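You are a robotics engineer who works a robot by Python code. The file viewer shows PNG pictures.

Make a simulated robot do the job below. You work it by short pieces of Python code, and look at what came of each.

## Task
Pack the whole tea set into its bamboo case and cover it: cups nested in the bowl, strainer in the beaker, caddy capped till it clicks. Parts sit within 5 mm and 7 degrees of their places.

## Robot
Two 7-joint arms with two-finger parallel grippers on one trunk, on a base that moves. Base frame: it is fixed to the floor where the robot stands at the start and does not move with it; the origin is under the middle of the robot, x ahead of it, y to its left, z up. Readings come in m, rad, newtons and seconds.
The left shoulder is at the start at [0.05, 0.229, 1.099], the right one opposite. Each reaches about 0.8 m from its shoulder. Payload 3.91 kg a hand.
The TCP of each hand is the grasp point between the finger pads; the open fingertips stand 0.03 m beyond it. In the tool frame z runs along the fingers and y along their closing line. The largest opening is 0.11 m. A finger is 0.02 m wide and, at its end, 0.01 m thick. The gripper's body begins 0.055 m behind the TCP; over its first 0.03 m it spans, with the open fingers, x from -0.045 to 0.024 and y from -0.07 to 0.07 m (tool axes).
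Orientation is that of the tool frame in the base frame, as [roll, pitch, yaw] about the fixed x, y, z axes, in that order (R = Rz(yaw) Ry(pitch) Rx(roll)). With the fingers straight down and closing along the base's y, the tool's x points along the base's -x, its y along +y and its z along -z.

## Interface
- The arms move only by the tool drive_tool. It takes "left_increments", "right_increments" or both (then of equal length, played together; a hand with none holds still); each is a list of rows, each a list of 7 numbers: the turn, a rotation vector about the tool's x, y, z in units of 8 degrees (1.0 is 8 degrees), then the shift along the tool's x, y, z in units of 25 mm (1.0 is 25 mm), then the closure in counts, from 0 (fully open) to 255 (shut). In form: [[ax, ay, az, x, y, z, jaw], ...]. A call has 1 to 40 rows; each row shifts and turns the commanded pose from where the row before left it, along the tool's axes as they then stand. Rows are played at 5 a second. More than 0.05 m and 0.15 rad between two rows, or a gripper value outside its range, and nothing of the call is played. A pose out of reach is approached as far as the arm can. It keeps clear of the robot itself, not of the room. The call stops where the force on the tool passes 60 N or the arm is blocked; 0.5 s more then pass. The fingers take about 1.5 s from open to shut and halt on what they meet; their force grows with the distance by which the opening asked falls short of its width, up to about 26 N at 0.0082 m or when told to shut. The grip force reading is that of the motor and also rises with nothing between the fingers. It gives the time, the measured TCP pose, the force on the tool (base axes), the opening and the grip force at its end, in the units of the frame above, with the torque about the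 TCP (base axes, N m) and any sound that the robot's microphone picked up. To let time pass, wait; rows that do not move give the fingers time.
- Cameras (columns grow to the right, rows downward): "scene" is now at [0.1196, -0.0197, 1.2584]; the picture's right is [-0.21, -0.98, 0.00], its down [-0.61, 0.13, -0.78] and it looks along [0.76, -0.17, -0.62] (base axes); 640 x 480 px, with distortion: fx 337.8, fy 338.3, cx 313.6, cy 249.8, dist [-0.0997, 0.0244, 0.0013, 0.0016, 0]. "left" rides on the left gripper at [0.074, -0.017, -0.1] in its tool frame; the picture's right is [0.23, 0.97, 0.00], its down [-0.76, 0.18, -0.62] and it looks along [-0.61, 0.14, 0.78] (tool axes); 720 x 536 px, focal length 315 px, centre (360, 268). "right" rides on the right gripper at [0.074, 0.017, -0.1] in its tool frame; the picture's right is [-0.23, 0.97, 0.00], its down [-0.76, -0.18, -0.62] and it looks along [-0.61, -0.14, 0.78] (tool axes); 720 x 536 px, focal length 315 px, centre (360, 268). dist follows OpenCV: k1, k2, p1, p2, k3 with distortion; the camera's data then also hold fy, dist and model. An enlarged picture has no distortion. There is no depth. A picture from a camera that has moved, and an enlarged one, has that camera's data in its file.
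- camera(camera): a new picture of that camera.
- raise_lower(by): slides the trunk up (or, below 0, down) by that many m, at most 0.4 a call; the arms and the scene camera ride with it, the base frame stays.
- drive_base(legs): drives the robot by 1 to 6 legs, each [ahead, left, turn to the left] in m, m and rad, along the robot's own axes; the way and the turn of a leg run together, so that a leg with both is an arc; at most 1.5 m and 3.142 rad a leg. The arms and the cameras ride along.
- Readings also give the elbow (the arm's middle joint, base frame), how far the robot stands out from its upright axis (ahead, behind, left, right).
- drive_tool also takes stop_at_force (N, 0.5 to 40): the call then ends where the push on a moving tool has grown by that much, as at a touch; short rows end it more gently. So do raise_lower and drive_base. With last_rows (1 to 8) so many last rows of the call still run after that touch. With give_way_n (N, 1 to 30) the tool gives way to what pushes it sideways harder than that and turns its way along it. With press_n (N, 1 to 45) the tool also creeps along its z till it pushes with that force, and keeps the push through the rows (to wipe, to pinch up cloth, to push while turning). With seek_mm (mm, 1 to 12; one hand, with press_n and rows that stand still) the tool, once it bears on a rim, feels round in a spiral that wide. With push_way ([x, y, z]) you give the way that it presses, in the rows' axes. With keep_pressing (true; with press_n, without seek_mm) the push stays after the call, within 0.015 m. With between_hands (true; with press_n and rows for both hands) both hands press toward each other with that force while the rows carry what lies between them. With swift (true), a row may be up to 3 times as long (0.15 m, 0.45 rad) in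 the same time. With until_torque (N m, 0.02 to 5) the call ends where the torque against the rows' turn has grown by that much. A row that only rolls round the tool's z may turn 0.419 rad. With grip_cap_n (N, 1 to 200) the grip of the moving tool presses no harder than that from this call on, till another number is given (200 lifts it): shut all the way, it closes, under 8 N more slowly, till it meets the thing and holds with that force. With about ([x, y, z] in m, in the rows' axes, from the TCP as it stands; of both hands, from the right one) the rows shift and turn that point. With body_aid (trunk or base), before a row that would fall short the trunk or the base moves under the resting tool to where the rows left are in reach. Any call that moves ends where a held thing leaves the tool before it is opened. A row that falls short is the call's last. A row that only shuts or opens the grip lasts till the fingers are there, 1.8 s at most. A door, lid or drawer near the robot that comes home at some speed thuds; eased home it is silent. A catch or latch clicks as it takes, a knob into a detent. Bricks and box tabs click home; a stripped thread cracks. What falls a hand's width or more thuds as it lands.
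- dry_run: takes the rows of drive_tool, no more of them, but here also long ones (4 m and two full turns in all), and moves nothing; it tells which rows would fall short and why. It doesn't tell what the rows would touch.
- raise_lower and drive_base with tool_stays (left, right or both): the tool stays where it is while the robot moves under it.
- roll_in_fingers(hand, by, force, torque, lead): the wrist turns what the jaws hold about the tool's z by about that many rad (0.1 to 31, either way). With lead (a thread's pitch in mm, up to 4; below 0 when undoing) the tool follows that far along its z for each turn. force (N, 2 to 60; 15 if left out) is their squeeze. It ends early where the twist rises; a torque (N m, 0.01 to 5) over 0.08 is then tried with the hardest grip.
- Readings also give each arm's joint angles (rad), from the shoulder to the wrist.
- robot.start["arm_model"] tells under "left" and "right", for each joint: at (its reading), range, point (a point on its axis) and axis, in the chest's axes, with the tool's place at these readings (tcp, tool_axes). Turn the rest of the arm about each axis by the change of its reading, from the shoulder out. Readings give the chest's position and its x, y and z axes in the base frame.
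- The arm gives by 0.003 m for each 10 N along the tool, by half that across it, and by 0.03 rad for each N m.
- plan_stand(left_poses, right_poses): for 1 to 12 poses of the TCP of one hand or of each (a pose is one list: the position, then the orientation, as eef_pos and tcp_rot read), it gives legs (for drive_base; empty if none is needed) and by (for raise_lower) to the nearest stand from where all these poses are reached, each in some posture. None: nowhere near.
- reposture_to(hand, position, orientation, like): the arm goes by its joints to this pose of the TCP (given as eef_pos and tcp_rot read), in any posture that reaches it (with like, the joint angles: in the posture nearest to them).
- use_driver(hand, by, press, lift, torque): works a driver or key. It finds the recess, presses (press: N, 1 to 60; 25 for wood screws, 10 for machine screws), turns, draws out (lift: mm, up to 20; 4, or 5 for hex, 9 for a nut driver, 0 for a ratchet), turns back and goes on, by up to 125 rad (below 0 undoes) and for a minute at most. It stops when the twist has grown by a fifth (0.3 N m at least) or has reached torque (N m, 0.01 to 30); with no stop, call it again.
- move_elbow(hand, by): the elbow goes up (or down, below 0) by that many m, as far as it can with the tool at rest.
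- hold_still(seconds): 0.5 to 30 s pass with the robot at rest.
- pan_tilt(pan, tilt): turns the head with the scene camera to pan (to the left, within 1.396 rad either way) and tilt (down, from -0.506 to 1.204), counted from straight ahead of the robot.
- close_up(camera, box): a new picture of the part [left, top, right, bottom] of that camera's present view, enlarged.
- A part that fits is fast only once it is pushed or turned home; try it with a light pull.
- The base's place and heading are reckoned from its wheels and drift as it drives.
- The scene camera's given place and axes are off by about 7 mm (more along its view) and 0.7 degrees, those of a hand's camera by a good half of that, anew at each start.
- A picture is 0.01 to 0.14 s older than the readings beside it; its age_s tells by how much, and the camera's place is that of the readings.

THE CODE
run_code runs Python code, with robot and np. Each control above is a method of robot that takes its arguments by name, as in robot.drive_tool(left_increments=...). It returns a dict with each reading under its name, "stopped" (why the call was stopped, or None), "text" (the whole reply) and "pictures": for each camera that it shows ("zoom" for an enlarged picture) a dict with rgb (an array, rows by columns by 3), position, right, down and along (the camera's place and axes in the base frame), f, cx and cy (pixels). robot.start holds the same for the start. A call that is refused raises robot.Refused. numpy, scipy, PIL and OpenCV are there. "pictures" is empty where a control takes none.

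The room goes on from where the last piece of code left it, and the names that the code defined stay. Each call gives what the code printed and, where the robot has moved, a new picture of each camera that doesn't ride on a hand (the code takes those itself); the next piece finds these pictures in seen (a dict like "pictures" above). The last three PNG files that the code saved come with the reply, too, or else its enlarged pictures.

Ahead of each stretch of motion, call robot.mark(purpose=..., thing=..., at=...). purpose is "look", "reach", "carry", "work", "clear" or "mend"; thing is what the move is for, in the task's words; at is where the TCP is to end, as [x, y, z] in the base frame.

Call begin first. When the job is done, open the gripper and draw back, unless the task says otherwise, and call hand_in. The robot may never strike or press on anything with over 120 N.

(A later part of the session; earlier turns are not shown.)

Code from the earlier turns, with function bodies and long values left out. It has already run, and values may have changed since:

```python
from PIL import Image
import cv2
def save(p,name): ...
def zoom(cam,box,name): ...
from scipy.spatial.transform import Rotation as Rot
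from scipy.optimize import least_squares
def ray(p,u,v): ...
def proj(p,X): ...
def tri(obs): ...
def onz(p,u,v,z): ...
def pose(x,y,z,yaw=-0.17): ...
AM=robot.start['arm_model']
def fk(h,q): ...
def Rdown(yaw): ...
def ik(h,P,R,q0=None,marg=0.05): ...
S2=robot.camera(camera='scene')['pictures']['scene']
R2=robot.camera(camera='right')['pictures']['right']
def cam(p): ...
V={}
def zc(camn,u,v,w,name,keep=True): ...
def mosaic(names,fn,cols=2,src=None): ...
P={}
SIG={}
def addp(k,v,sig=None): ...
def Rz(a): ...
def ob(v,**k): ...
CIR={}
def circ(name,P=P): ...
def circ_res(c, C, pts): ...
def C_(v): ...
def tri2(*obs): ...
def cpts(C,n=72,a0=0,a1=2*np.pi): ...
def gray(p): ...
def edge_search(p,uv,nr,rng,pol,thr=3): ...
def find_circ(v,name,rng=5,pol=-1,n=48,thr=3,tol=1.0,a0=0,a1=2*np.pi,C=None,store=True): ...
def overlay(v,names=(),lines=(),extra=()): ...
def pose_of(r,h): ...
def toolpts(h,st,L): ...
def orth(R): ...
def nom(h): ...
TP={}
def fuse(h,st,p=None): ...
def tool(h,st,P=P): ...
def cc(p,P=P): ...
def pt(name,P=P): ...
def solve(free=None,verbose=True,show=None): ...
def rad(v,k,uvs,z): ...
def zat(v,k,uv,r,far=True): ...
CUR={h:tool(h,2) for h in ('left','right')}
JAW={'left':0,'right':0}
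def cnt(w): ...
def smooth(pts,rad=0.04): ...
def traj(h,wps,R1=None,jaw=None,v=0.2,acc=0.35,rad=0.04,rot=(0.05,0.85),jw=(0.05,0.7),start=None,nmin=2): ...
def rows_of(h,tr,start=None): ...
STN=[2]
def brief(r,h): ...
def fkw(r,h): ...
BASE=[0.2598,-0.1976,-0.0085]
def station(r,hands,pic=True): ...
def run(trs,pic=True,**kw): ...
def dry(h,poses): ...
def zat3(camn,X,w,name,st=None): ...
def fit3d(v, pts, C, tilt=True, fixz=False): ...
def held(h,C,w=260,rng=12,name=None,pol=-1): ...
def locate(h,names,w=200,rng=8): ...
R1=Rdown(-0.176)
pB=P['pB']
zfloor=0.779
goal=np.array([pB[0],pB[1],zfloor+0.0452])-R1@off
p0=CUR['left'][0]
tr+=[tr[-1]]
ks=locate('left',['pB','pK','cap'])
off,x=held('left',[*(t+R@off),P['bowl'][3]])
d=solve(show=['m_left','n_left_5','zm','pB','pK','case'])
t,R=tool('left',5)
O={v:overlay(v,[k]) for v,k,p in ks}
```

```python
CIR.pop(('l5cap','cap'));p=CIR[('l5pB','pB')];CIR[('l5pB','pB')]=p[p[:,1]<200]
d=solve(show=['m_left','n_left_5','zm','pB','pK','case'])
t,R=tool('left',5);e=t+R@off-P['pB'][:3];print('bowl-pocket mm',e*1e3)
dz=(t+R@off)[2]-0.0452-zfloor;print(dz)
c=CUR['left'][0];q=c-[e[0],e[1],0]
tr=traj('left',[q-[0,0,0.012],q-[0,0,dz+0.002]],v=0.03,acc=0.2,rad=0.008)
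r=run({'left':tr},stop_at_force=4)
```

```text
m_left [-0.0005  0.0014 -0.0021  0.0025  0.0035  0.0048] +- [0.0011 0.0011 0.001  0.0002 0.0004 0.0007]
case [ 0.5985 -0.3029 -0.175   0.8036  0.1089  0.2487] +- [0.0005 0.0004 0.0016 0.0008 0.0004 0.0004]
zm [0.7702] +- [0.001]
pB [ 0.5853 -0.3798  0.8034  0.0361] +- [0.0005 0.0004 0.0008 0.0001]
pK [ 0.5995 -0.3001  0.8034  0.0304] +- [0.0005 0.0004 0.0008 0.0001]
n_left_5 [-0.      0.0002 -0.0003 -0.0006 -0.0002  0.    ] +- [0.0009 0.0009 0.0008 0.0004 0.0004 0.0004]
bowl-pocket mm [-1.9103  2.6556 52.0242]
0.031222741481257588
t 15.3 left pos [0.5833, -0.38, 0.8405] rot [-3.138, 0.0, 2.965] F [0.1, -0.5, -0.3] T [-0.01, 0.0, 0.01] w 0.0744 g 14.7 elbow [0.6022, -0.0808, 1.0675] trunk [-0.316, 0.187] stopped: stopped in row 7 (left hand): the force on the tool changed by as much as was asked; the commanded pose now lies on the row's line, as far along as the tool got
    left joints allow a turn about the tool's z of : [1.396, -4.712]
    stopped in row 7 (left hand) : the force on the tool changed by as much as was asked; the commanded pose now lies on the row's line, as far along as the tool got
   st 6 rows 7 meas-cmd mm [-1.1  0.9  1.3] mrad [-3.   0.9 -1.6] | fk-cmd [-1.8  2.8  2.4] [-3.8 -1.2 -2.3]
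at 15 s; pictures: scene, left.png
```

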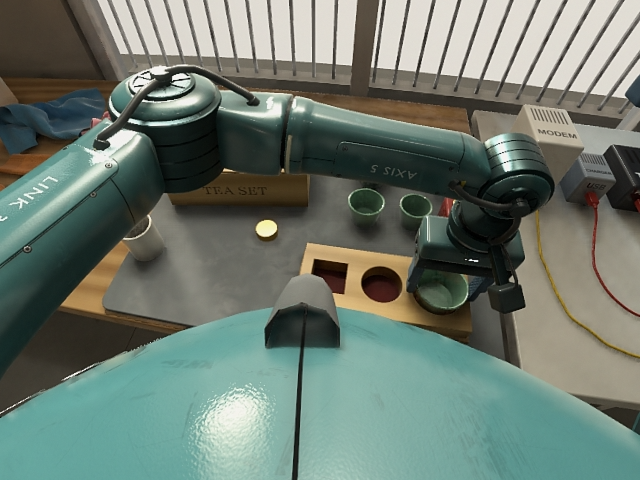

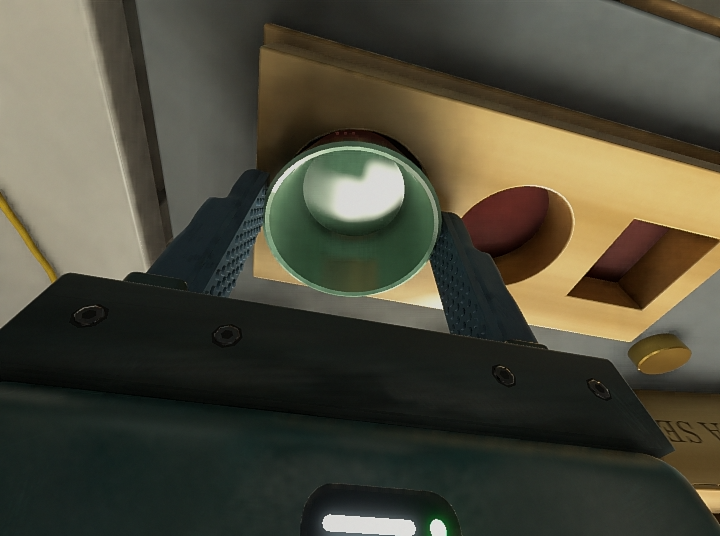

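```python
p0,R0_=CUR['left'];k=P['beaker'].copy();zg=k[2]-0.018+0.03
robot.mark(purpose='clear',thing='bowl',at=[float(p0[0]),float(p0[1]),0.89])
r=run({'left':[(p0,R0_,cnt(0.088))]},pic=False)
robot.mark(purpose='reach',thing='beaker',at=[float(k[0]),float(k[1]),float(zg)])
tr=traj('left',[[p0[0],p0[1],0.905],[k[0],k[1],0.91],[k[0],k[1],zg+0.03]],Rdown(-0.3),jaw=cnt(0.08),rad=[(0.045,0.07),(0.08,0.03)],rot=(0.15,0.85),jw=(0.2,0.7))
tr+=[tr[-1]]
r=run({'left':tr})
def showloc(ks):
    O={}
    for v,k,p in ks:
        im=overlay(v,[k])
        for u in p: cv2.circle(im,tuple(np.round(u).astype(int).tolist()),2,(0,255,255),-1)
        O[v]=im
    mosaic(list(O),'m1.png',src=O,cols=min(2,len(O)))
ks=locate('left',['beaker'],rng=10);showloc(ks)
```

```text
t 16.5 left pos [0.5832, -0.38, 0.8404] rot [-3.138, 0.0, 2.965] F [-0.1, 0.2, -0.2] T [0.02, 0.0, 0.0] w 0.0884 g 0.2 elbow [0.6022, -0.0808, 1.0675] trunk [-0.316, 0.187] stopped: None
    left_mean force : [0.09, 0.12, 0.07]
    right_mean force : [-0.17, -0.04, 0.0]
    left joints allow a turn about the tool's z of : [1.222, -4.712]
   st 7 rows 1 meas-cmd mm [-0.1  0.  -0.1] mrad [ 0.  0. -0.] | fk-cmd [-1.5  1.3  1.1] [-1.  -2.2 -2.7]
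t 20.2 left pos [0.688, 0.0887, 0.8758] rot [-3.141, 0.003, 2.839] F [0.0, 0.2, -0.5] T [0.01, -0.02, -0.01] w 0.0795 g 0.1 elbow [0.4728, 0.2968, 1.0892] trunk [-0.316, 0.187] stopped: None
    left joints allow a turn about the tool's z of : [0.349, -5.585]
   st 8 rows 18 meas-cmd mm [-1.6  0.9  1. ] mrad [-1.9 -2.9 -2.2] | fk-cmd [-1.9  2.   3.8] [-0.4 -1.5 -1.7]
located [('beaker', 42, 0.12)] corr [-0.1 -0.  -0.   0.4 -0.8 -0.3] tcp [0.6891 0.0875 0.8749] -cmd mm [-1.3  0.1  0.7]
at 20 s; pictures: scene, left.png, m1.png
```

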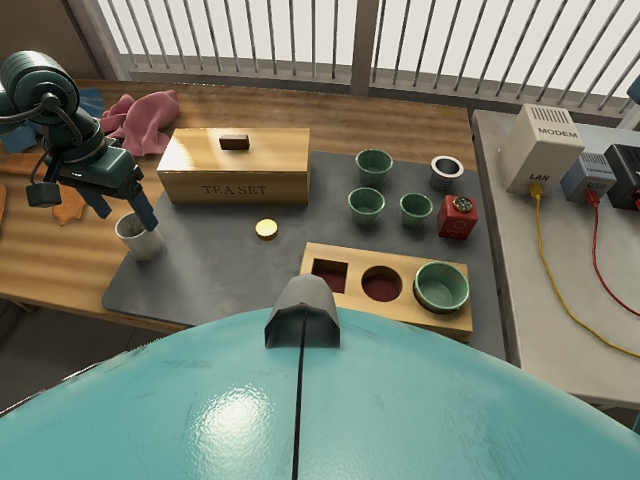

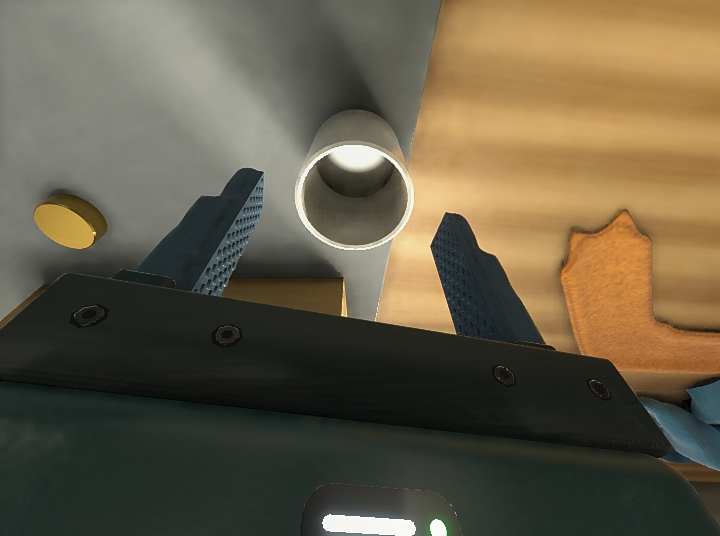

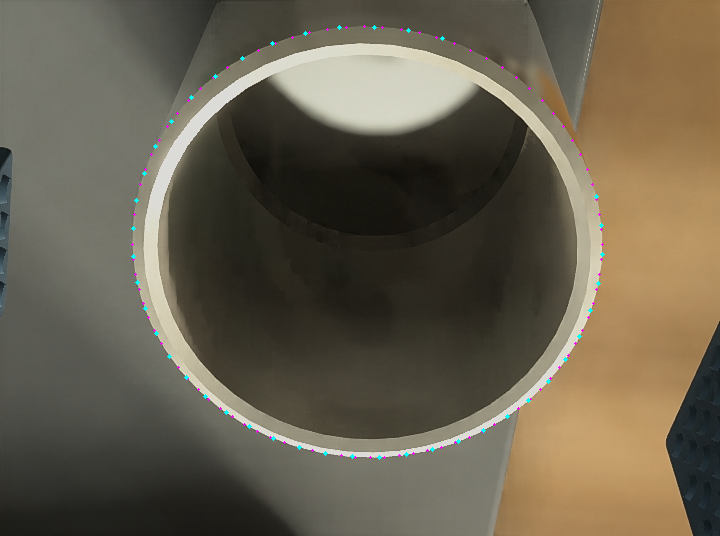

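```python
print('beaker inner r',rad('l8beaker','beaker',[(159,245),(577,245)],0.831))
CIR[(ks[0][0],'beaker')]=ks[0][2]
t,R=tool('left',8);CUR['left']=(t,CUR['left'][1])
tr=traj('left',[[k[0],k[1],zg]],v=0.1,acc=0.25);tr+=[(tr[-1][0],tr[-1][1],255.)]
r=run({'left':tr},grip_cap_n=18,pic=False)
off,x=held('left',P['beaker'],w=220)
assert 0.053<r['left_gripper_width']<0.06
R1=Rdown(-1.0);pK=P['pK'];hk=0.062
goal=np.array([pK[0],pK[1],0.7785+hk])-R1@off;print(goal)
robot.mark(purpose='carry',thing='beaker',at=goal.tolist())
p0=CUR['left'][0]
tr=traj('left',[[p0[0],p0[1],0.915],[goal[0],goal[1],0.915],goal+[0,0,0.031]],R1,rad=[(0.055,0.08),(0.06,0.025)],v=0.18,acc=0.3,rot=(0.15,0.85))
tr+=[tr[-1]]
print(robot.dry_run(left_increments=rows_of('left',tr))['text'])
r=run({'left':tr})
```

```text
beaker inner r [0.0259 0.0261]
t 22.4 left pos [0.6919, 0.087, 0.8458] rot [-3.141, 0.004, 2.839] F [-0.1, 0.4, 0.0] T [0.0, -0.02, 0.02] w 0.057 g 17.8 elbow [0.4788, 0.2919, 1.0815] trunk [-0.316, 0.187] stopped: None
    left joints allow a turn about the tool's z of : [0.349, -5.585]
   st 9 rows 5 meas-cmd mm [ 1.2 -0.1  1.2] mrad [-1.3 -2.8 -2. ] | fk-cmd [0.7 0.9 3.2] [-1.4 -2.3 -3. ]
held: n 52 level fit [0.6899 0.0877 0.8331] 0.39 | free [0.6899 0.0877 0.8331] tilt deg [-0.1  0.1] 0.37 | in tool mm [ 1.8 -0.1 12.3]
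[ 0.6005 -0.3016  0.8528]
every row is in reach
t 26.0 left pos [0.6014, -0.3017, 0.8839] rot [3.139, -0.004, 2.142] F [0.0, -0.2, -1.1] T [0.0, 0.02, -0.03] w 0.0569 g 16.6 elbow [0.6211, -0.0047, 1.0914] trunk [-0.316, 0.187] stopped: None
    left joints allow a turn about the tool's z of : [0.524, -5.411]
   st 10 rows 17 meas-cmd mm [ 1.1 -0.   0.1] mrad [ 4.8 -0.6  1.1] | fk-cmd [ 0.8  0.4 -5.3] [ 4.4 -2.8  2.1]
at 26 s; pictures: scene, held.png, left.png
```

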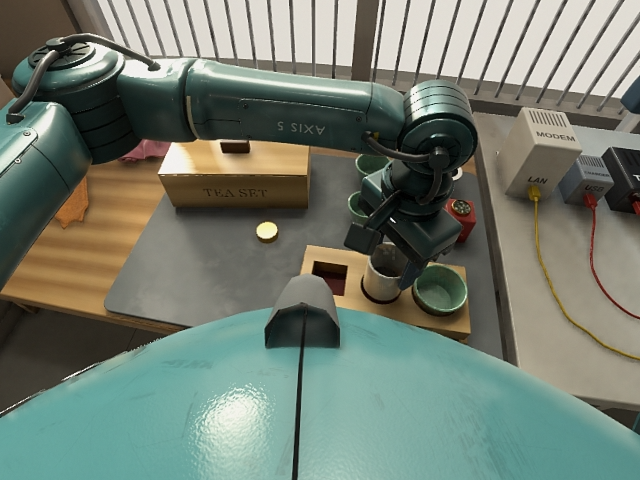

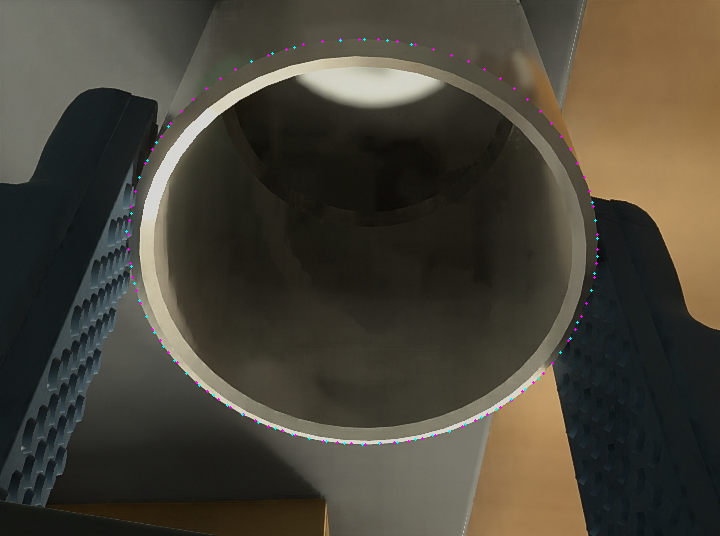

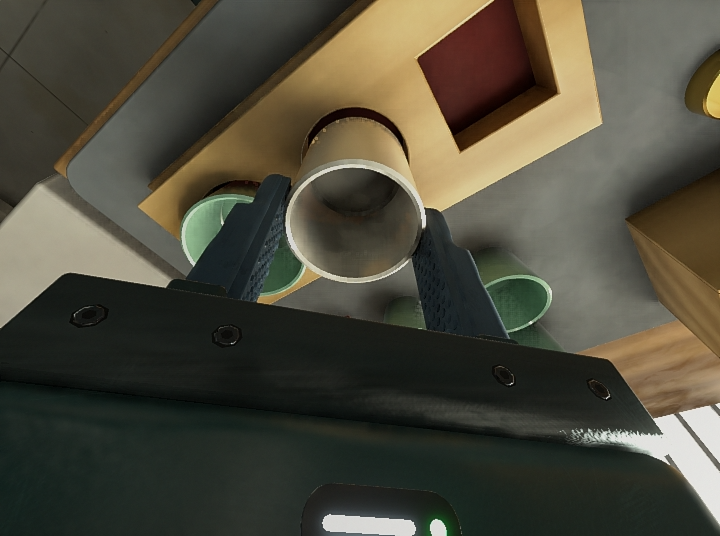

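```python
def locate(h,names,rng=8,masks={},lines=(),lv=None):
    st=STN[0];ks=[]
    for k in names:
        v='%s%d%s'%(h[0],st,k);c=C_('%s%d'%(h[0],st));uv=proj(c,cpts(P[k]));ww=max(120,min(700,1.25*max(np.ptp(uv[:,0]),np.ptp(uv[:,1])*720/536)))
        zat3(h,P[k],ww,v);a0,a1=0,2*np.pi
        if k in masks:
            d_=c['position'][:2]-P[k][:2];a=np.arctan2(d_[1],d_[0]);a0,a1=a-masks[k],a+masks[k]
        o=find_circ(v,k,rng,1 if k[0]=='p' else -1,n=48,tol=1.2,store=False,a0=a0,a1=a1)
        if o and o[1]>=10: ks.append((v,k,o[2]))
    key='n_%s_%s'%(h,st)
    def f(x):
        Q=dict(P);Q[key]=x;return np.concatenate([circ_res(cc(V[v],Q),P[k],p)/1.5 for v,k,p in ks]+[x/SIG[key][1]])
    s=least_squares(f,P[key],x_scale=.001,loss='soft_l1');P[key]=s.x
    print('located',[(k,len(p),round(float(np.sqrt(np.mean(circ_res(C_(v),P[k],p)**2))),2)) for v,k,p in ks],'corr',(s.x*1e3).round(1),'tcp',tool(h,st)[0],'-cmd mm',((tool(h,st)[0]-CUR[h][0])*1e3).round(1))
    return ks
ks=locate('left',['pK','cupM'],masks={'pK':1.2})
t,R=tool('left',10)
off,x=held('left',[*(t+R@off),P['beaker'][3]],w=220)
foot=x[:3]+Rot.from_rotvec([x[3],x[4],0]).apply([0,0,-hk]);print('foot-pocket mm',(foot-P['pK'][:3])*1e3)
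O={'a':overlay('l10pK',['pK'],extra=[[*(foot+[0,0,.002]),0.0285]]),'b':overlay('l10cupM',['cupM'])}
zat3('scene',P['pK'],110,'s10');O['c']=V['s10']['rgb']
mosaic(list(O),'m1.png',src=O)
```

```text
located [('pK', 44, 0.56), ('cupM', 21, 0.41)] corr [-0.1  0.3 -0.  -0.2 -1.  -0.4] tcp [ 0.6014 -0.3026  0.8835] -cmd mm [ 0.9 -1.  -0.3]
held: n 52 level fit [ 0.6005 -0.3011  0.8709] 0.5 | free [ 0.6003 -0.301   0.8712] tilt deg [0.5 0.2] 0.3 | in tool mm [ 1.8 -0.1 12.2]
foot-pocket mm [ 0.6579 -0.408   5.8133]
at 26 s; pictures: held.png, m1.png
```

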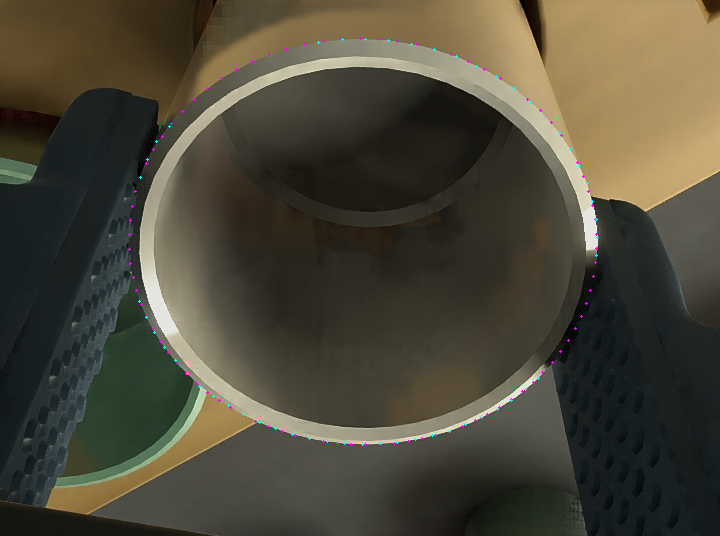

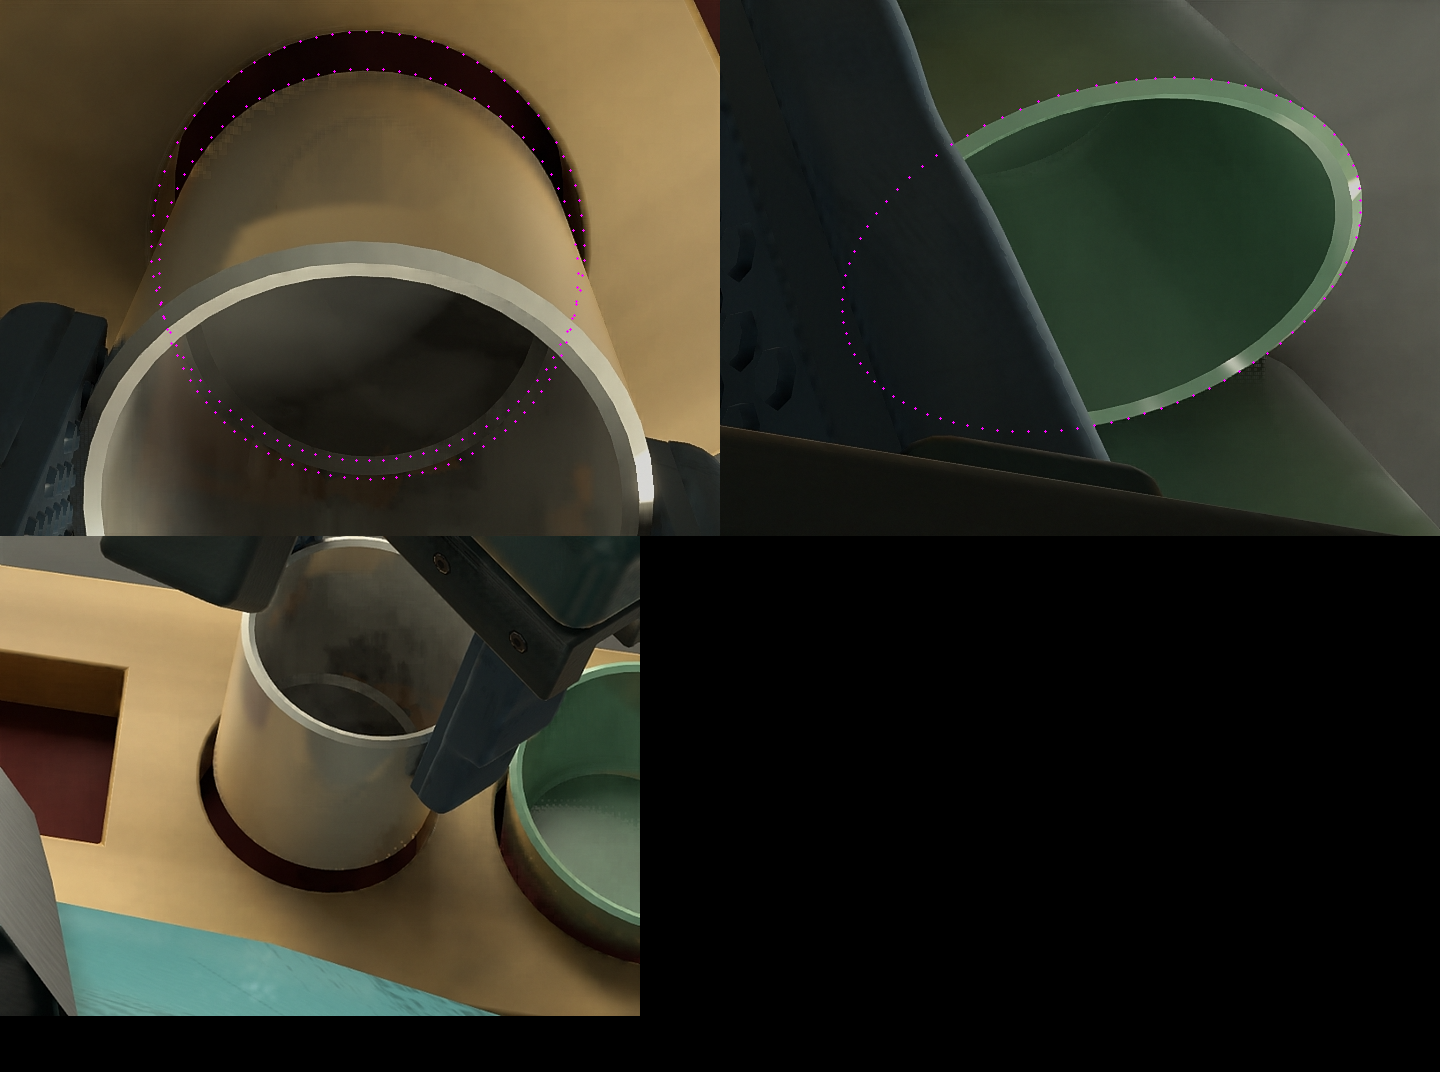

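```python
e=(foot+x[:3])/2-P['pK'][:3];dz=foot[2]-0.7785
c=CUR['left'][0];q=c-[e[0],e[1],0]
tr=traj('left',[q-[0,0,0.004],q-[0,0,dz+0.002]],v=0.03,acc=0.2,rad=0.003)
r=run({'left':tr},stop_at_force=4)
```

```text
t 28.2 left pos [0.6005, -0.3008, 0.8534] rot [3.139, -0.002, 2.142] F [-0.2, -0.1, 0.1] T [-0.03, 0.0, 0.02] w 0.0569 g 16.7 elbow [0.6202, -0.0042, 1.0753] trunk [-0.321, 0.182] stopped: stopped in row 7 (left hand): the force on the tool changed by as much as was asked; the commanded pose now lies on the row's line, as far along as the tool got
    left joints allow a turn about the tool's z of : [0.524, -5.585]
    stopped in row 7 (left hand) : the force on the tool changed by as much as was asked; the commanded pose now lies on the row's line, as far along as the tool got
   st 11 rows 7 meas-cmd mm [ 0.6 -0.3  1.7] mrad [ 3.8 -1.3  0.5] | fk-cmd [0.4 2.2 2.1] [ 3.8 -1.3  2.3]
at 28 s; pictures: scene, left.png
```

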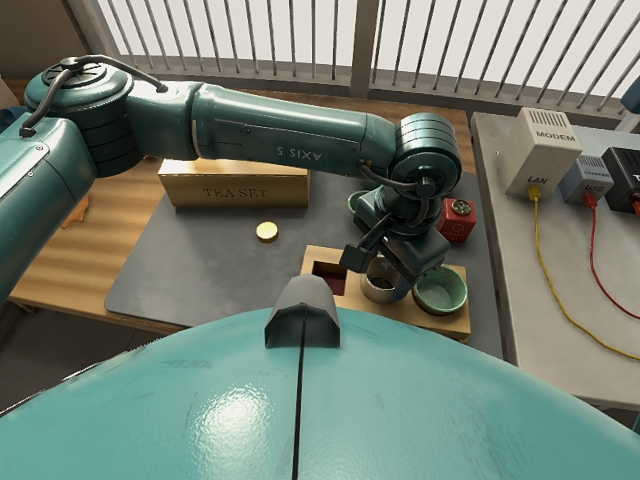

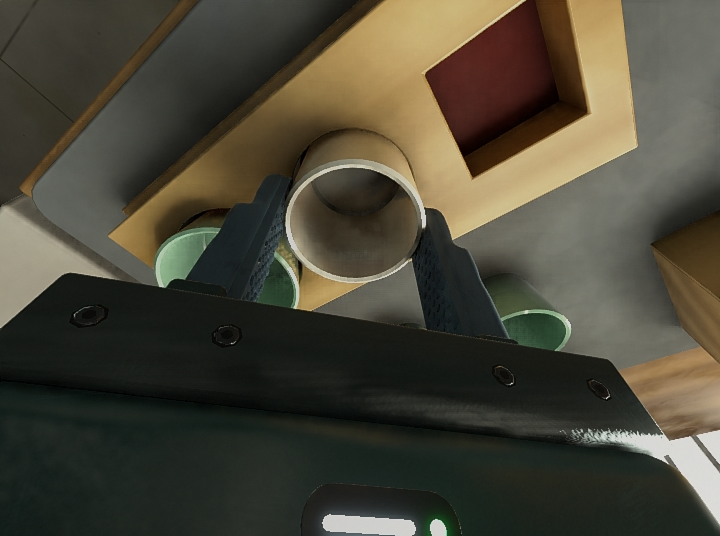

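```python
p0,R0_=CUR['left']
robot.mark(purpose='clear',thing='beaker',at=[0.68,-0.03,0.91])
tr=[(p0,R0_,cnt(0.07))];JAW['left']=cnt(0.07)
tr+=traj('left',[[p0[0],p0[1],0.915],[0.68,-0.03,0.91]],Rdown(-0.3),jaw=cnt(0.06),rad=[(0.035,0.07)],rot=(0.2,0.9),jw=(0.3,0.8))
r=run({'left':tr},pic=False)
rng_=np.random.default_rng(0);qr=np.array(r['right_joint angles'])
def tochest(p): return Rz(BASE[2]).T@(np.array(p)-[BASE[0],BASE[1],1.0992])
rg=np.array(AM['right']['range']);sols=[]
for i in range(60):
    q,e=ik('right',tochest([0.84,-0.325,0.95]),Rdown(0.3),q0=rng_.uniform(rg[:,0],rg[:,1]))
    if e<2e-3: sols.append(q)
sols.sort(key=lambda q:np.linalg.norm(q-qr))
for q in sols:
    path=np.array([fk('right',qr+(q-qr)*u)[0] for u in np.linspace(0,1,21)]);a,b_=path[0],path[-1];u=(b_-a)/np.linalg.norm(b_-a)
    dev=np.linalg.norm((path-a)-np.outer((path-a)@u,u),axis=1).max()
    print(q.round(2),'elbow',(fk('right',q)[2][3]+[.26,-.198,1.099]).round(2),'dev',dev.round(2),'minz',(path[:,2].min()+1.099).round(2))
```

```text
t 31.4 left pos [0.6805, -0.0288, 0.9092] rot [-3.14, 0.003, 2.839] F [0.0, -0.1, -0.1] T [-0.04, 0.0, -0.01] w 0.0611 g 0.0 elbow [0.5405, 0.2403, 1.101] trunk [-0.321, 0.182] stopped: None
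    left joints allow a turn about the tool's z of : [0.698, -5.236]
   st 12 rows 13 meas-cmd mm [ 0.4  1.2 -0.2] mrad [-2.1 -2.5 -1.2] | fk-cmd [-0.6  2.8  0.4] [-1.4 -4.1 -4. ]
[ 1.51  0.32 -1.3   1.08 -1.74  1.76 -2.7 ] elbow [ 0.61 -0.51  1.09] dev 0.2 minz 0.9
[ 1.7   0.33 -1.67  1.08 -1.44  1.58 -2.7 ] elbow [ 0.61 -0.51  1.14] dev 0.18 minz 0.9
[ 1.71  0.33 -1.69  1.08 -1.42  1.57 -2.7 ] elbow [ 0.61 -0.51  1.14] dev 0.18 minz 0.9
[ 1.77  0.32 -1.8   1.08 -1.33  1.51 -2.71] elbow [ 0.61 -0.51  1.15] dev 0.18 minz 0.9
[ 1.78  0.32 -1.82  1.08 -1.31  1.5  -2.71] elbow [ 0.61 -0.51  1.16] dev 0.17 minz 0.9
[ 1.78  0.32 -1.84  1.08 -1.3   1.49 -2.71] elbow [ 0.6  -0.51  1.16] dev 0.17 minz 0.9
[ 1.88  0.28 -2.04  1.08 -1.12  1.4  -2.75] elbow [ 0.6  -0.5   1.18] dev 0.16 minz 0.9
[ 1.89  0.28 -2.05  1.08 -1.11  1.39 -2.75] elbow [ 0.6  -0.49  1.19] dev 0.16 minz 0.9
[ 1.32  0.23 -0.91  1.08  1.04 -1.96  0.37] elbow [ 0.61 -0.48  1.04] dev 0.36 minz 0.93
[ 1.32  0.23 -0.91  1.08  1.04 -1.96  0.37] elbow [ 0.61 -0.48  1.04] dev 0.36 minz 0.93
[ 1.32  0.23 -0.91  1.08  1.04 -1.96  0.37] elbow [ 0.61 -0.48  1.04] dev 0.36 minz 0.93
[ 1.32  0.23 -0.91  1.08  1.04 -1.96  0.37] elbow [ 0.61 -0.48  1.04] dev 0.36 minz 0.93
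[ 1.33  0.23 -0.93  1.08  1.06 -1.95  0.37] elbow [ 0.61 -0.48  1.04] dev 0.36 minz 0.93
[ 1.35  0.25 -0.97  1.08  1.1  -1.93  0.39] elbow [ 0.61 -0.49  1.04] dev 0.35 minz 0.93
[ 1.42  0.28 -1.11  1.08  1.23 -1.86  0.42] elbow [ 0.61 -0.5   1.06] dev 0.35 minz 0.93
[ 1.42  0.29 -1.13  1.08  1.25 -1.85  0.42] elbow [ 0.61 -0.5   1.06] dev 0.34 minz 0.93
[ 1.58  0.33 -1.44  1.08  1.51 -1.69  0.45] elbow [ 0.61 -0.51  1.1 ] dev 0.32 minz 0.93
[ 1.71  0.33 -1.69  1.08  1.72 -1.57  0.44] elbow [ 0.61 -0.51  1.14] dev 0.3 minz 0.93
[ 1.76  0.32 -1.79  1.08  1.8  -1.52  0.43] elbow [ 0.61 -0.51  1.15] dev 0.3 minz 0.93
[ 1.86  0.29 -1.99  1.08  1.98 -1.42  0.4 ] elbow [ 0.6  -0.5   1.18] dev 0.28 minz 0.92
[ 1.89  0.28 -2.06  1.08  2.04 -1.39  0.39] elbow [ 0.6  -0.49  1.19] dev 0.27 minz 0.92
at 31 s; pictures: scene
```

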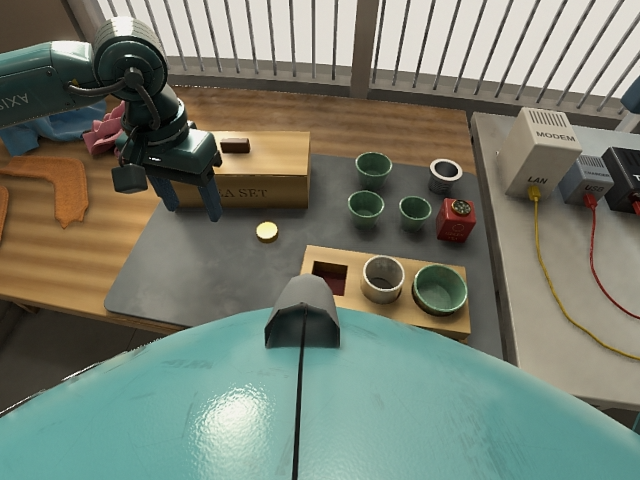

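```python
V['S2']=dict(S2,cam='scene',st=2);V['R2']=dict(R2,cam='right',st=2)
print('modem top',tri2(('S2',534,143),('R2',356,288)),tri2(('S2',522,106),('R2',361,339)),tri2(('S2',583,149),('R2',299,291)))
for tgt,yw in [([0.80,-0.36,1.03],0.15),([0.83,-0.33,1.0],0.15),([0.75,-0.4,1.04],0.15)]:
    q,e=ik('right',tochest(tgt),Rdown(yw),q0=[1.85,0.4,-1.8,1.2,-1.3,1.6,-2.6]);print(tgt,q.round(2),e)
    for u in np.linspace(0,1,9):
        p,R,pts=fk('right',qr+(q-qr)*u);w=p+[.26,-.198,1.099]
        low=min((w+R@np.array(l))[2] for l in [[0,.07,.03],[0,-.07,.03],[.1,0.02,-.09]])
        print('   ',w.round(2),'tilt',np.degrees(np.arccos(-R[2,2])).round(),'low',round(low,2))
```

```text
modem top (array([ 0.8313, -0.5854,  0.8831]), [0.00048015952482122876, 0.00048015952482118]) (array([ 0.9391, -0.6033,  0.8878]), [0.0004186389070286134, 0.0004186389070285097]) (array([ 0.8122, -0.665 ,  0.8887]), [5.564342897314378e-05, 5.564342897286156e-05])
[0.8, -0.36, 1.03] [ 1.93  0.48 -1.77  1.29 -1.26  1.63 -2.51] 3.6100807242795347e-07
code32:9: RuntimeWarning: invalid value encountered in arccos
  print('   ',w.round(2),'tilt',np.degrees(np.arccos(-R[2,2])).round(),'low',round(low,2))
    [ 0.61 -0.53  1.12] tilt nan low 1.09
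    [ 0.61 -0.59  1.11] tilt 12.0 low 1.07
    [ 0.62 -0.63  1.07] tilt 23.0 low 1.02
    [ 0.64 -0.62  1.03] tilt 33.0 low 0.96
    [ 0.68 -0.58  0.99] tilt 38.0 low 0.93
    [ 0.72 -0.51  0.98] tilt 38.0 low 0.91
    [ 0.75 -0.44  0.98] tilt 32.0 low 0.92
    [ 0.78 -0.38  1.  ] tilt 19.0 low 0.95
    [ 0.8  -0.36  1.03] tilt nan low 1.0
[0.83, -0.33, 1.0] [ 1.85  0.35 -1.78  1.12 -1.28  1.59 -2.55] 2.1655039759751726e-07
    [ 0.61 -0.53  1.12] tilt nan low 1.09
    [ 0.61 -0.6   1.11] tilt 13.0 low 1.06
    [ 0.63 -0.63  1.06] tilt 25.0 low 1.0
    [ 0.66 -0.62  1.01] tilt 35.0 low 0.94
    [ 0.7  -0.57  0.96] tilt 41.0 low 0.9
    [ 0.75 -0.5   0.94] tilt 41.0 low 0.88
    [ 0.78 -0.42  0.94] tilt 34.0 low 0.88
    [ 0.8  -0.36  0.96] tilt 20.0 low 0.91
    [ 0.83 -0.33  1.  ] tilt nan low 0.97
[0.75, -0.4, 1.04] [ 1.99  0.69 -1.76  1.56 -1.25  1.65 -2.44] 9.725991803565515e-07
    [ 0.61 -0.53  1.12] tilt nan low 1.09
    [ 0.6  -0.59  1.11] tilt 10.0 low 1.07
    [ 0.61 -0.62  1.08] tilt 20.0 low 1.03
    [ 0.62 -0.61  1.04] tilt 28.0 low 0.98
    [ 0.65 -0.57  1.01] tilt 33.0 low 0.95
    [ 0.69 -0.52  1.  ] tilt 33.0 low 0.94
    [ 0.71 -0.46  1.  ] tilt 28.0 low 0.94
    [ 0.73 -0.42  1.02] tilt 16.0 low 0.97
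    [ 0.75 -0.4   1.04] tilt nan low 1.01
at 31 s; pictures: none, as the robot has not moved
```

```python
cL=P['cupL'].copy()
robot.mark(purpose='reach',thing='large cup',at=[float(cL[0]),float(cL[1]),float(cL[2]+0.024)])
tgt=[0.78,-0.38,1.035];q,e=ik('right',tochest(tgt),Rdown(0.15),q0=[1.85,0.5,-1.7,1.3,-1.3,1.6,-2.6]);print(q)
r=robot.reposture_to(hand='right',position=tgt,orientation=Rot.from_matrix(Rdown(0.15)).as_euler('xyz').tolist(),like=q.tolist())
brief(r,'right');print(r['right_joint angles']);st=station(r,['right']);print(TP[('right',st)][0]-tgt,Rot.from_matrix(TP[('right',st)][1]@Rdown(.15).T).as_rotvec())
CUR['right']=(np.array(tgt),Rdown(0.15))
pB=P['pB']
dry('right',[([.853,-.315,.9],.15),([.853,-.315,.838],.15),([.853,-.315,.92],.15),([pB[0],pB[1],.92],.6),([pB[0],pB[1],.852],.6),([pB[0],pB[1],.9],.6),([.742,-.374,.9],.65),([.742,-.374,.838],.65),([.837,-.45,.838],0),([.6,-.3,.94],.6),([.727,-.445,.84],-.16),([.613,-.222,.85],-.175)])
```

```text
[ 1.922   0.5815 -1.7125  1.4082 -1.2909  1.6712 -2.4715]
t 35.7 right pos [0.7804, -0.3795, 1.0361] rot [-3.142, -0.004, -2.993] F [0.6, 0.1, 1.0] T [0.01, -0.02, 0.01] w 0.1099 g 0.0 elbow [0.5629, -0.5861, 1.1827] trunk [-0.321, 0.182] stopped: None
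[1.894, 0.583, -1.674, 1.412, -1.314, 1.691, -2.47]
[0.0006 0.0003 0.0006] [ 0.0001  0.0033 -0.0005]
every row is in reach
at 36 s; pictures: scene, right.png
```

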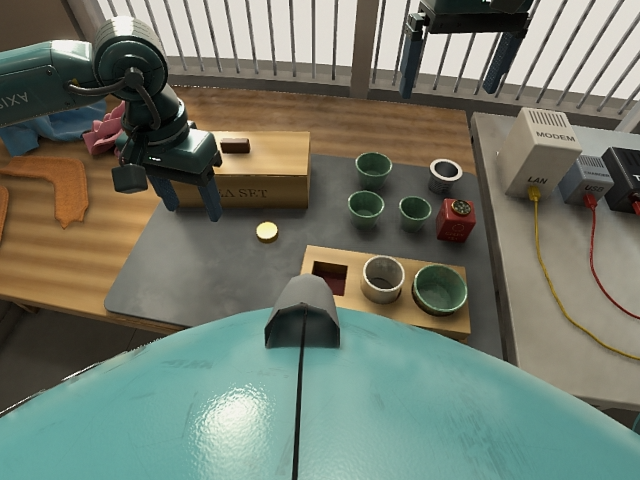

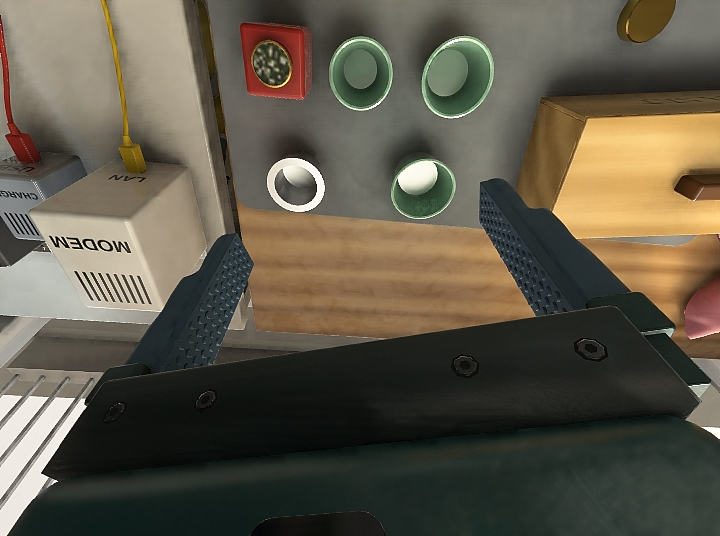

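```python
ks=locate('right',['cupL','cupM','cupS','strainer','neck'],rng=10)
for v,k_,p in ks: CIR[(v,k_)]=p[::2]
d=solve(show=['m_right','m_left','zm','cupL','cupM','cupS','strainer','neck','n_right_13'])
print({k:(len(v),round(float(np.sqrt(np.mean(v**2))*.9),1)) for k,v in d.items() if k in CIR and k[0][1:3]=='13'})
zat3('right',[0.845,-0.19,0.82],220,'r13cover')
O={v:overlay(v,[k_]) for v,k_,p in ks};O['c']=V['r13cover']['rgb'];mosaic(list(O),'m1.png',src=O)
```

```text
located [('cupL', 48, 0.5), ('cupM', 48, 0.15), ('cupS', 48, 0.14), ('strainer', 48, 0.63), ('neck', 12, 11.62)] corr [-0.1  0.6  0.2 -0.7 -0.  -0.5] tcp [ 0.7799 -0.3798  1.0351] -cmd mm [-0.1  0.2  0.1]
m_left [-0.0007  0.0017 -0.0024  0.0025  0.0035  0.0047] +- [0.001  0.001  0.0009 0.0002 0.0004 0.0007]
m_right [ 0.0014  0.0088 -0.0014  0.0004 -0.0026  0.0019] +- [0.0011 0.0012 0.0009 0.0002 0.0004 0.0008]
zm [0.7697] +- [0.0009]
cupL [ 0.8537 -0.3145  0.815   0.0344] +- [0.0005 0.0004 0.0008 0.    ]
cupM [ 0.7521 -0.29    0.8151  0.0309] +- [0.0005 0.0003 0.0008 0.    ]
cupS [ 0.7429 -0.3737  0.8151  0.0275] +- [0.0005 0.0003 0.0008 0.    ]
strainer [ 0.8379 -0.4491  0.8168  0.03  ] +- [0.0006 0.0004 0.0008 0.0001]
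neck [ 0.7273 -0.444   0.8356  0.015 ] +- [0.0005 0.0004 0.0008 0.    ]
n_right_13 [-0.0001  0.001   0.0012 -0.0002  0.0001 -0.0005] +- [0.0008 0.0009 0.0008 0.0004 0.0004 0.0003]
{('r13cupL', 'cupL'): (24, 0.3), ('r13cupM', 'cupM'): (24, 0.2), ('r13cupS', 'cupS'): (24, 0.4), ('r13strainer', 'strainer'): (24, 0.3), ('r13neck', 'neck'): (6, 5.5)}
at 36 s; pictures: m1.png
```

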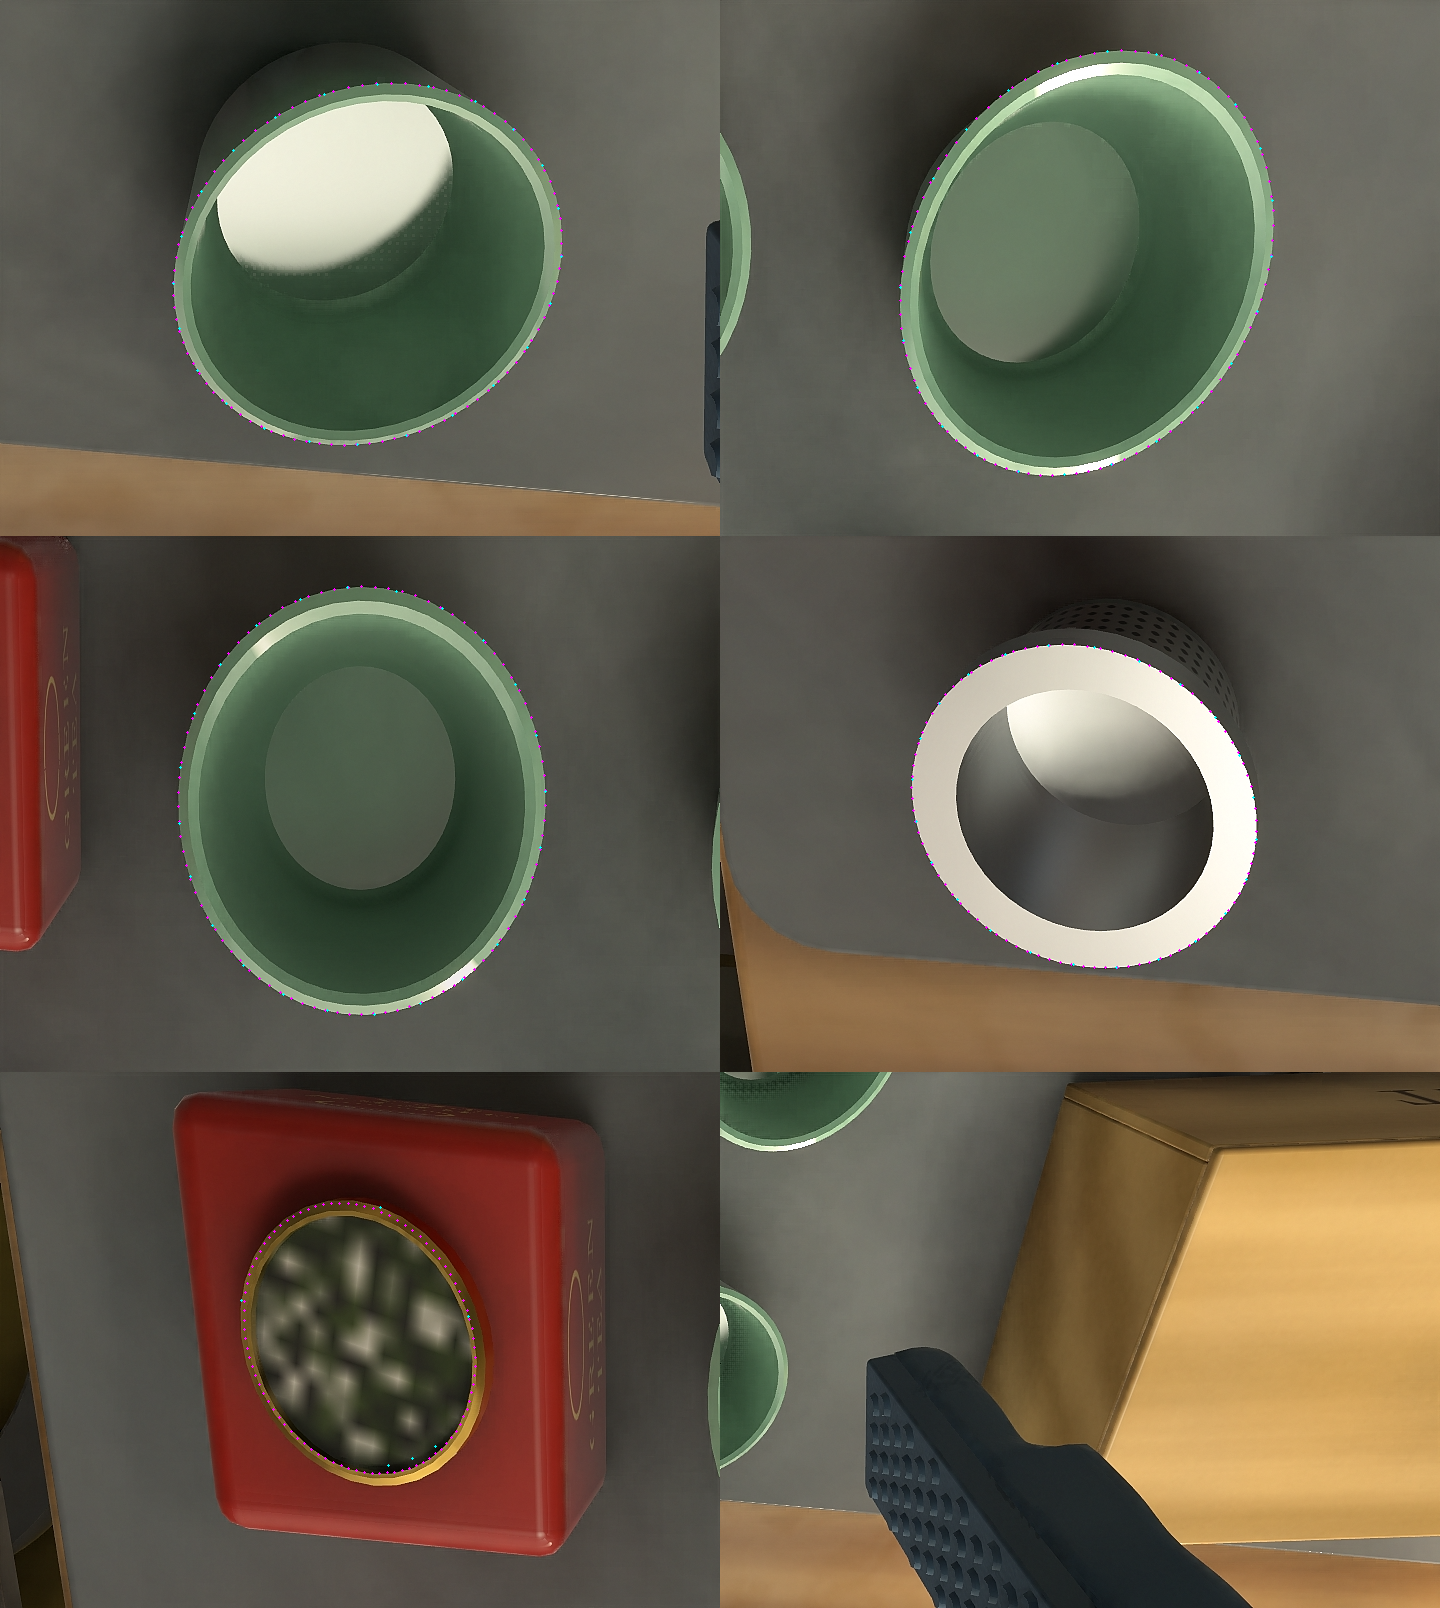

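```python
CIR.pop(('r13neck','neck'))
d=solve(show=['m_right','zm','cupL','cupM','cupS','strainer','neck','pB','pK','case','n_right_13'])
for v,k_,pts in [('r13cupL','cupL',[(217,200),(225,240),(453,165),(440,120),(320,300)]),('r13cupM','cupM',[(211,265),(330,123),(419,215),(295,362),(385,315),(235,335)]),('r13cupS','cupS',[(265,240),(455,240),(360,130),(360,353)])]:
    s=least_squares(lambda x:circ_res(C_(v),[*P[k_][:2],*x],np.array(pts,float)),[.775,.022]);print(k_,'floor below rim',P[k_][2]-s.x[0],'r',s.x[1],s.fun.round(1))
print('strainer foot',rad('r13strainer','strainer',[(385,63),(440,72)],P['zm'][0]))
# bowl and beaker as they now sit, from the scene camera
def scene_station(boxes):
    STN[0]+=1;st=STN[0];p=robot.camera(camera='scene')['pictures']['scene'];p['cam']='scene';p['st']=st;V['s%d'%st]=p
    addp('n_scene_%d'%st,np.zeros(6),[.0015]*3+[.0015]*3)
    for nm,(X,w) in boxes.items():
        u,v=proj(cc(p),np.array(X[:3]))[0];zc('scene',u,v,w,'s%d%s'%(st,nm))['st']=st
    return st
def scene_locate(st,items,rng=10):
    key='n_scene_%d'%st
    for rr in (rng,3):
        ks=[]
        for nm,k in items:
            o=find_circ('s%d%s'%(st,nm),k,rr,1 if k[0]=='p' else -1,store=False)
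            if o and o[1]>=20: ks.append(('s%d%s'%(st,nm),k,o[2]))
        def f(x):
            Q=dict(P);Q[key]=x;return np.concatenate([circ_res(cc(V[v],Q),P[k],p)/1.0 for v,k,p in ks]+[x/SIG[key][1]])
        P[key]=least_squares(f,P[key],x_scale=.001,loss='soft_l1').x
    print('scene located',[(k,len(p),round(float(np.sqrt(np.mean(circ_res(C_(v),P[k],p)**2))),2)) for v,k,p in ks],(P[key]*1e3).round(1))
st=scene_station({'cap':(P['cap'],107),'cups':([.79,-.37,.815],150),'case':([.592,-.34,.83],130)})
scene_locate(st,[('cap','cap'),('cups','cupL'),('cups','cupM'),('cups','cupS'),('cups','strainer')])
for nm,C in [('bowlP',[*P['pB'][:2],.8235,P['bowl'][3]]),('beakerP',[*P['pK'][:2],.8405,P['beaker'][3]])]:
    o=find_circ('s%dcase'%st,'_',6,-1,C=C,store=False);x,e=fit3d('s%dcase'%st,o[2],C,tilt=False);x2,e2=fit3d('s%dcase'%st,o[2],C,tilt=False,fixz=True);print(nm,o[1],x,e,x2,e2);addp(nm,[*x2[:3],C[3]])
Image.fromarray(overlay('s%dcase'%st,['bowlP','beakerP'])).save('m1.png')
```

```text
m_right [ 0.0011  0.0088 -0.0012  0.0004 -0.0026  0.0016] +- [0.0011 0.0011 0.0009 0.0002 0.0004 0.0008]
case [ 0.5987 -0.3029 -0.1744  0.8034  0.109   0.2489] +- [0.0005 0.0003 0.0015 0.0008 0.0004 0.0004]
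zm [0.77] +- [0.0009]
cupL [ 0.8537 -0.3146  0.8152  0.0345] +- [0.0006 0.0004 0.0008 0.    ]
cupM [ 0.752  -0.29    0.8153  0.031 ] +- [0.0005 0.0003 0.0008 0.    ]
cupS [ 0.7427 -0.3737  0.8154  0.0275] +- [0.0005 0.0003 0.0008 0.    ]
strainer [ 0.8376 -0.4492  0.8172  0.03  ] +- [0.0006 0.0004 0.0008 0.    ]
neck [ 0.728  -0.444   0.8351  0.0152] +- [0.0005 0.0004 0.0008 0.    ]
pB [ 0.5856 -0.3798  0.8032  0.0362] +- [0.0005 0.0003 0.0008 0.0001]
pK [ 0.5997 -0.3     0.8032  0.0304] +- [0.0004 0.0003 0.0008 0.    ]
n_right_13 [ 0.     -0.0001 -0.     -0.0006  0.     -0.0003] +- [0.0008 0.0008 0.0007 0.0004 0.0004 0.0003]
cupL floor below rim 0.038458379263188736 r 0.022992648908418425 [-1.3 -1.   0.5  1.8 -0.2]
cupM floor below rim 0.03758925870835206 r 0.019219525355493084 [-0.2 -0.5  0.3 -0.1 -0.4  0.8]
cupS floor below rim 0.03857380448420478 r 0.015828307138498424 [-0.4  0.5 -0.  -0.1]
strainer foot [0.0222 0.0226]
scene located [('cap', 48, 0.08), ('cupL', 47, 0.19), ('cupM', 48, 0.21), ('cupS', 43, 0.2), ('strainer', 48, 0.12)] [ 0.4  1.  -0.4  0.4  0.2 -0. ]
bowlP 36 [ 0.5857 -0.3808  0.8237 -0.      0.    ] 0.1991136204682843 [ 0.5858 -0.3809  0.8235 -0.     -0.    ] 0.20690033926775622
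beakerP 45 [ 0.5996 -0.2984  0.8403  0.      0.    ] 0.23076835187069478 [ 0.5995 -0.2984  0.8405  0.      0.    ] 0.2360033990661653
at 36 s; pictures: m1.png
```

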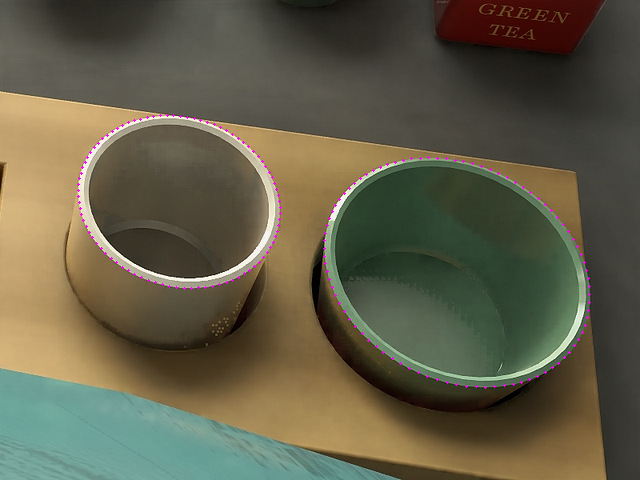

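```python
cL=P['cupL'].copy();zg=cL[2]+0.024
tr=traj('right',[[cL[0],cL[1],0.90],[cL[0],cL[1],zg+0.012]],Rdown(0.15),jaw=cnt(0.088),rad=[(0.12,0.035)],acc=0.3)
tr+=[tr[-1]]
r=run({'right':tr})
ks=locate('right',['cupL'],rng=14);showloc(ks)
```

```text
t 37.8 right pos [0.8519, -0.3135, 0.851] rot [-3.139, 0.0, -2.992] F [-0.3, -0.7, 0.7] T [0.02, 0.03, 0.01] w 0.0874 g 0.1 elbow [0.612, -0.4885, 1.0895] trunk [-0.321, 0.182] stopped: None
    right joints allow a turn about the tool's z of : [5.585, -0.349]
   st 15 rows 10 meas-cmd mm [-0.9  1.  -0.7] mrad [-1.5 -0.5 -0.7] | fk-cmd [-1.4  2.3 -0.4] [-0.7 -2.   1.1]
located [('cupL', 29, 0.17)] corr [ 0.  -0.  -0.  -0.1  0.  -0.2] tcp [ 0.8527 -0.3136  0.8502] -cmd mm [-1.   1.  -0.9]
at 38 s; pictures: scene, right.png, m1.png
```

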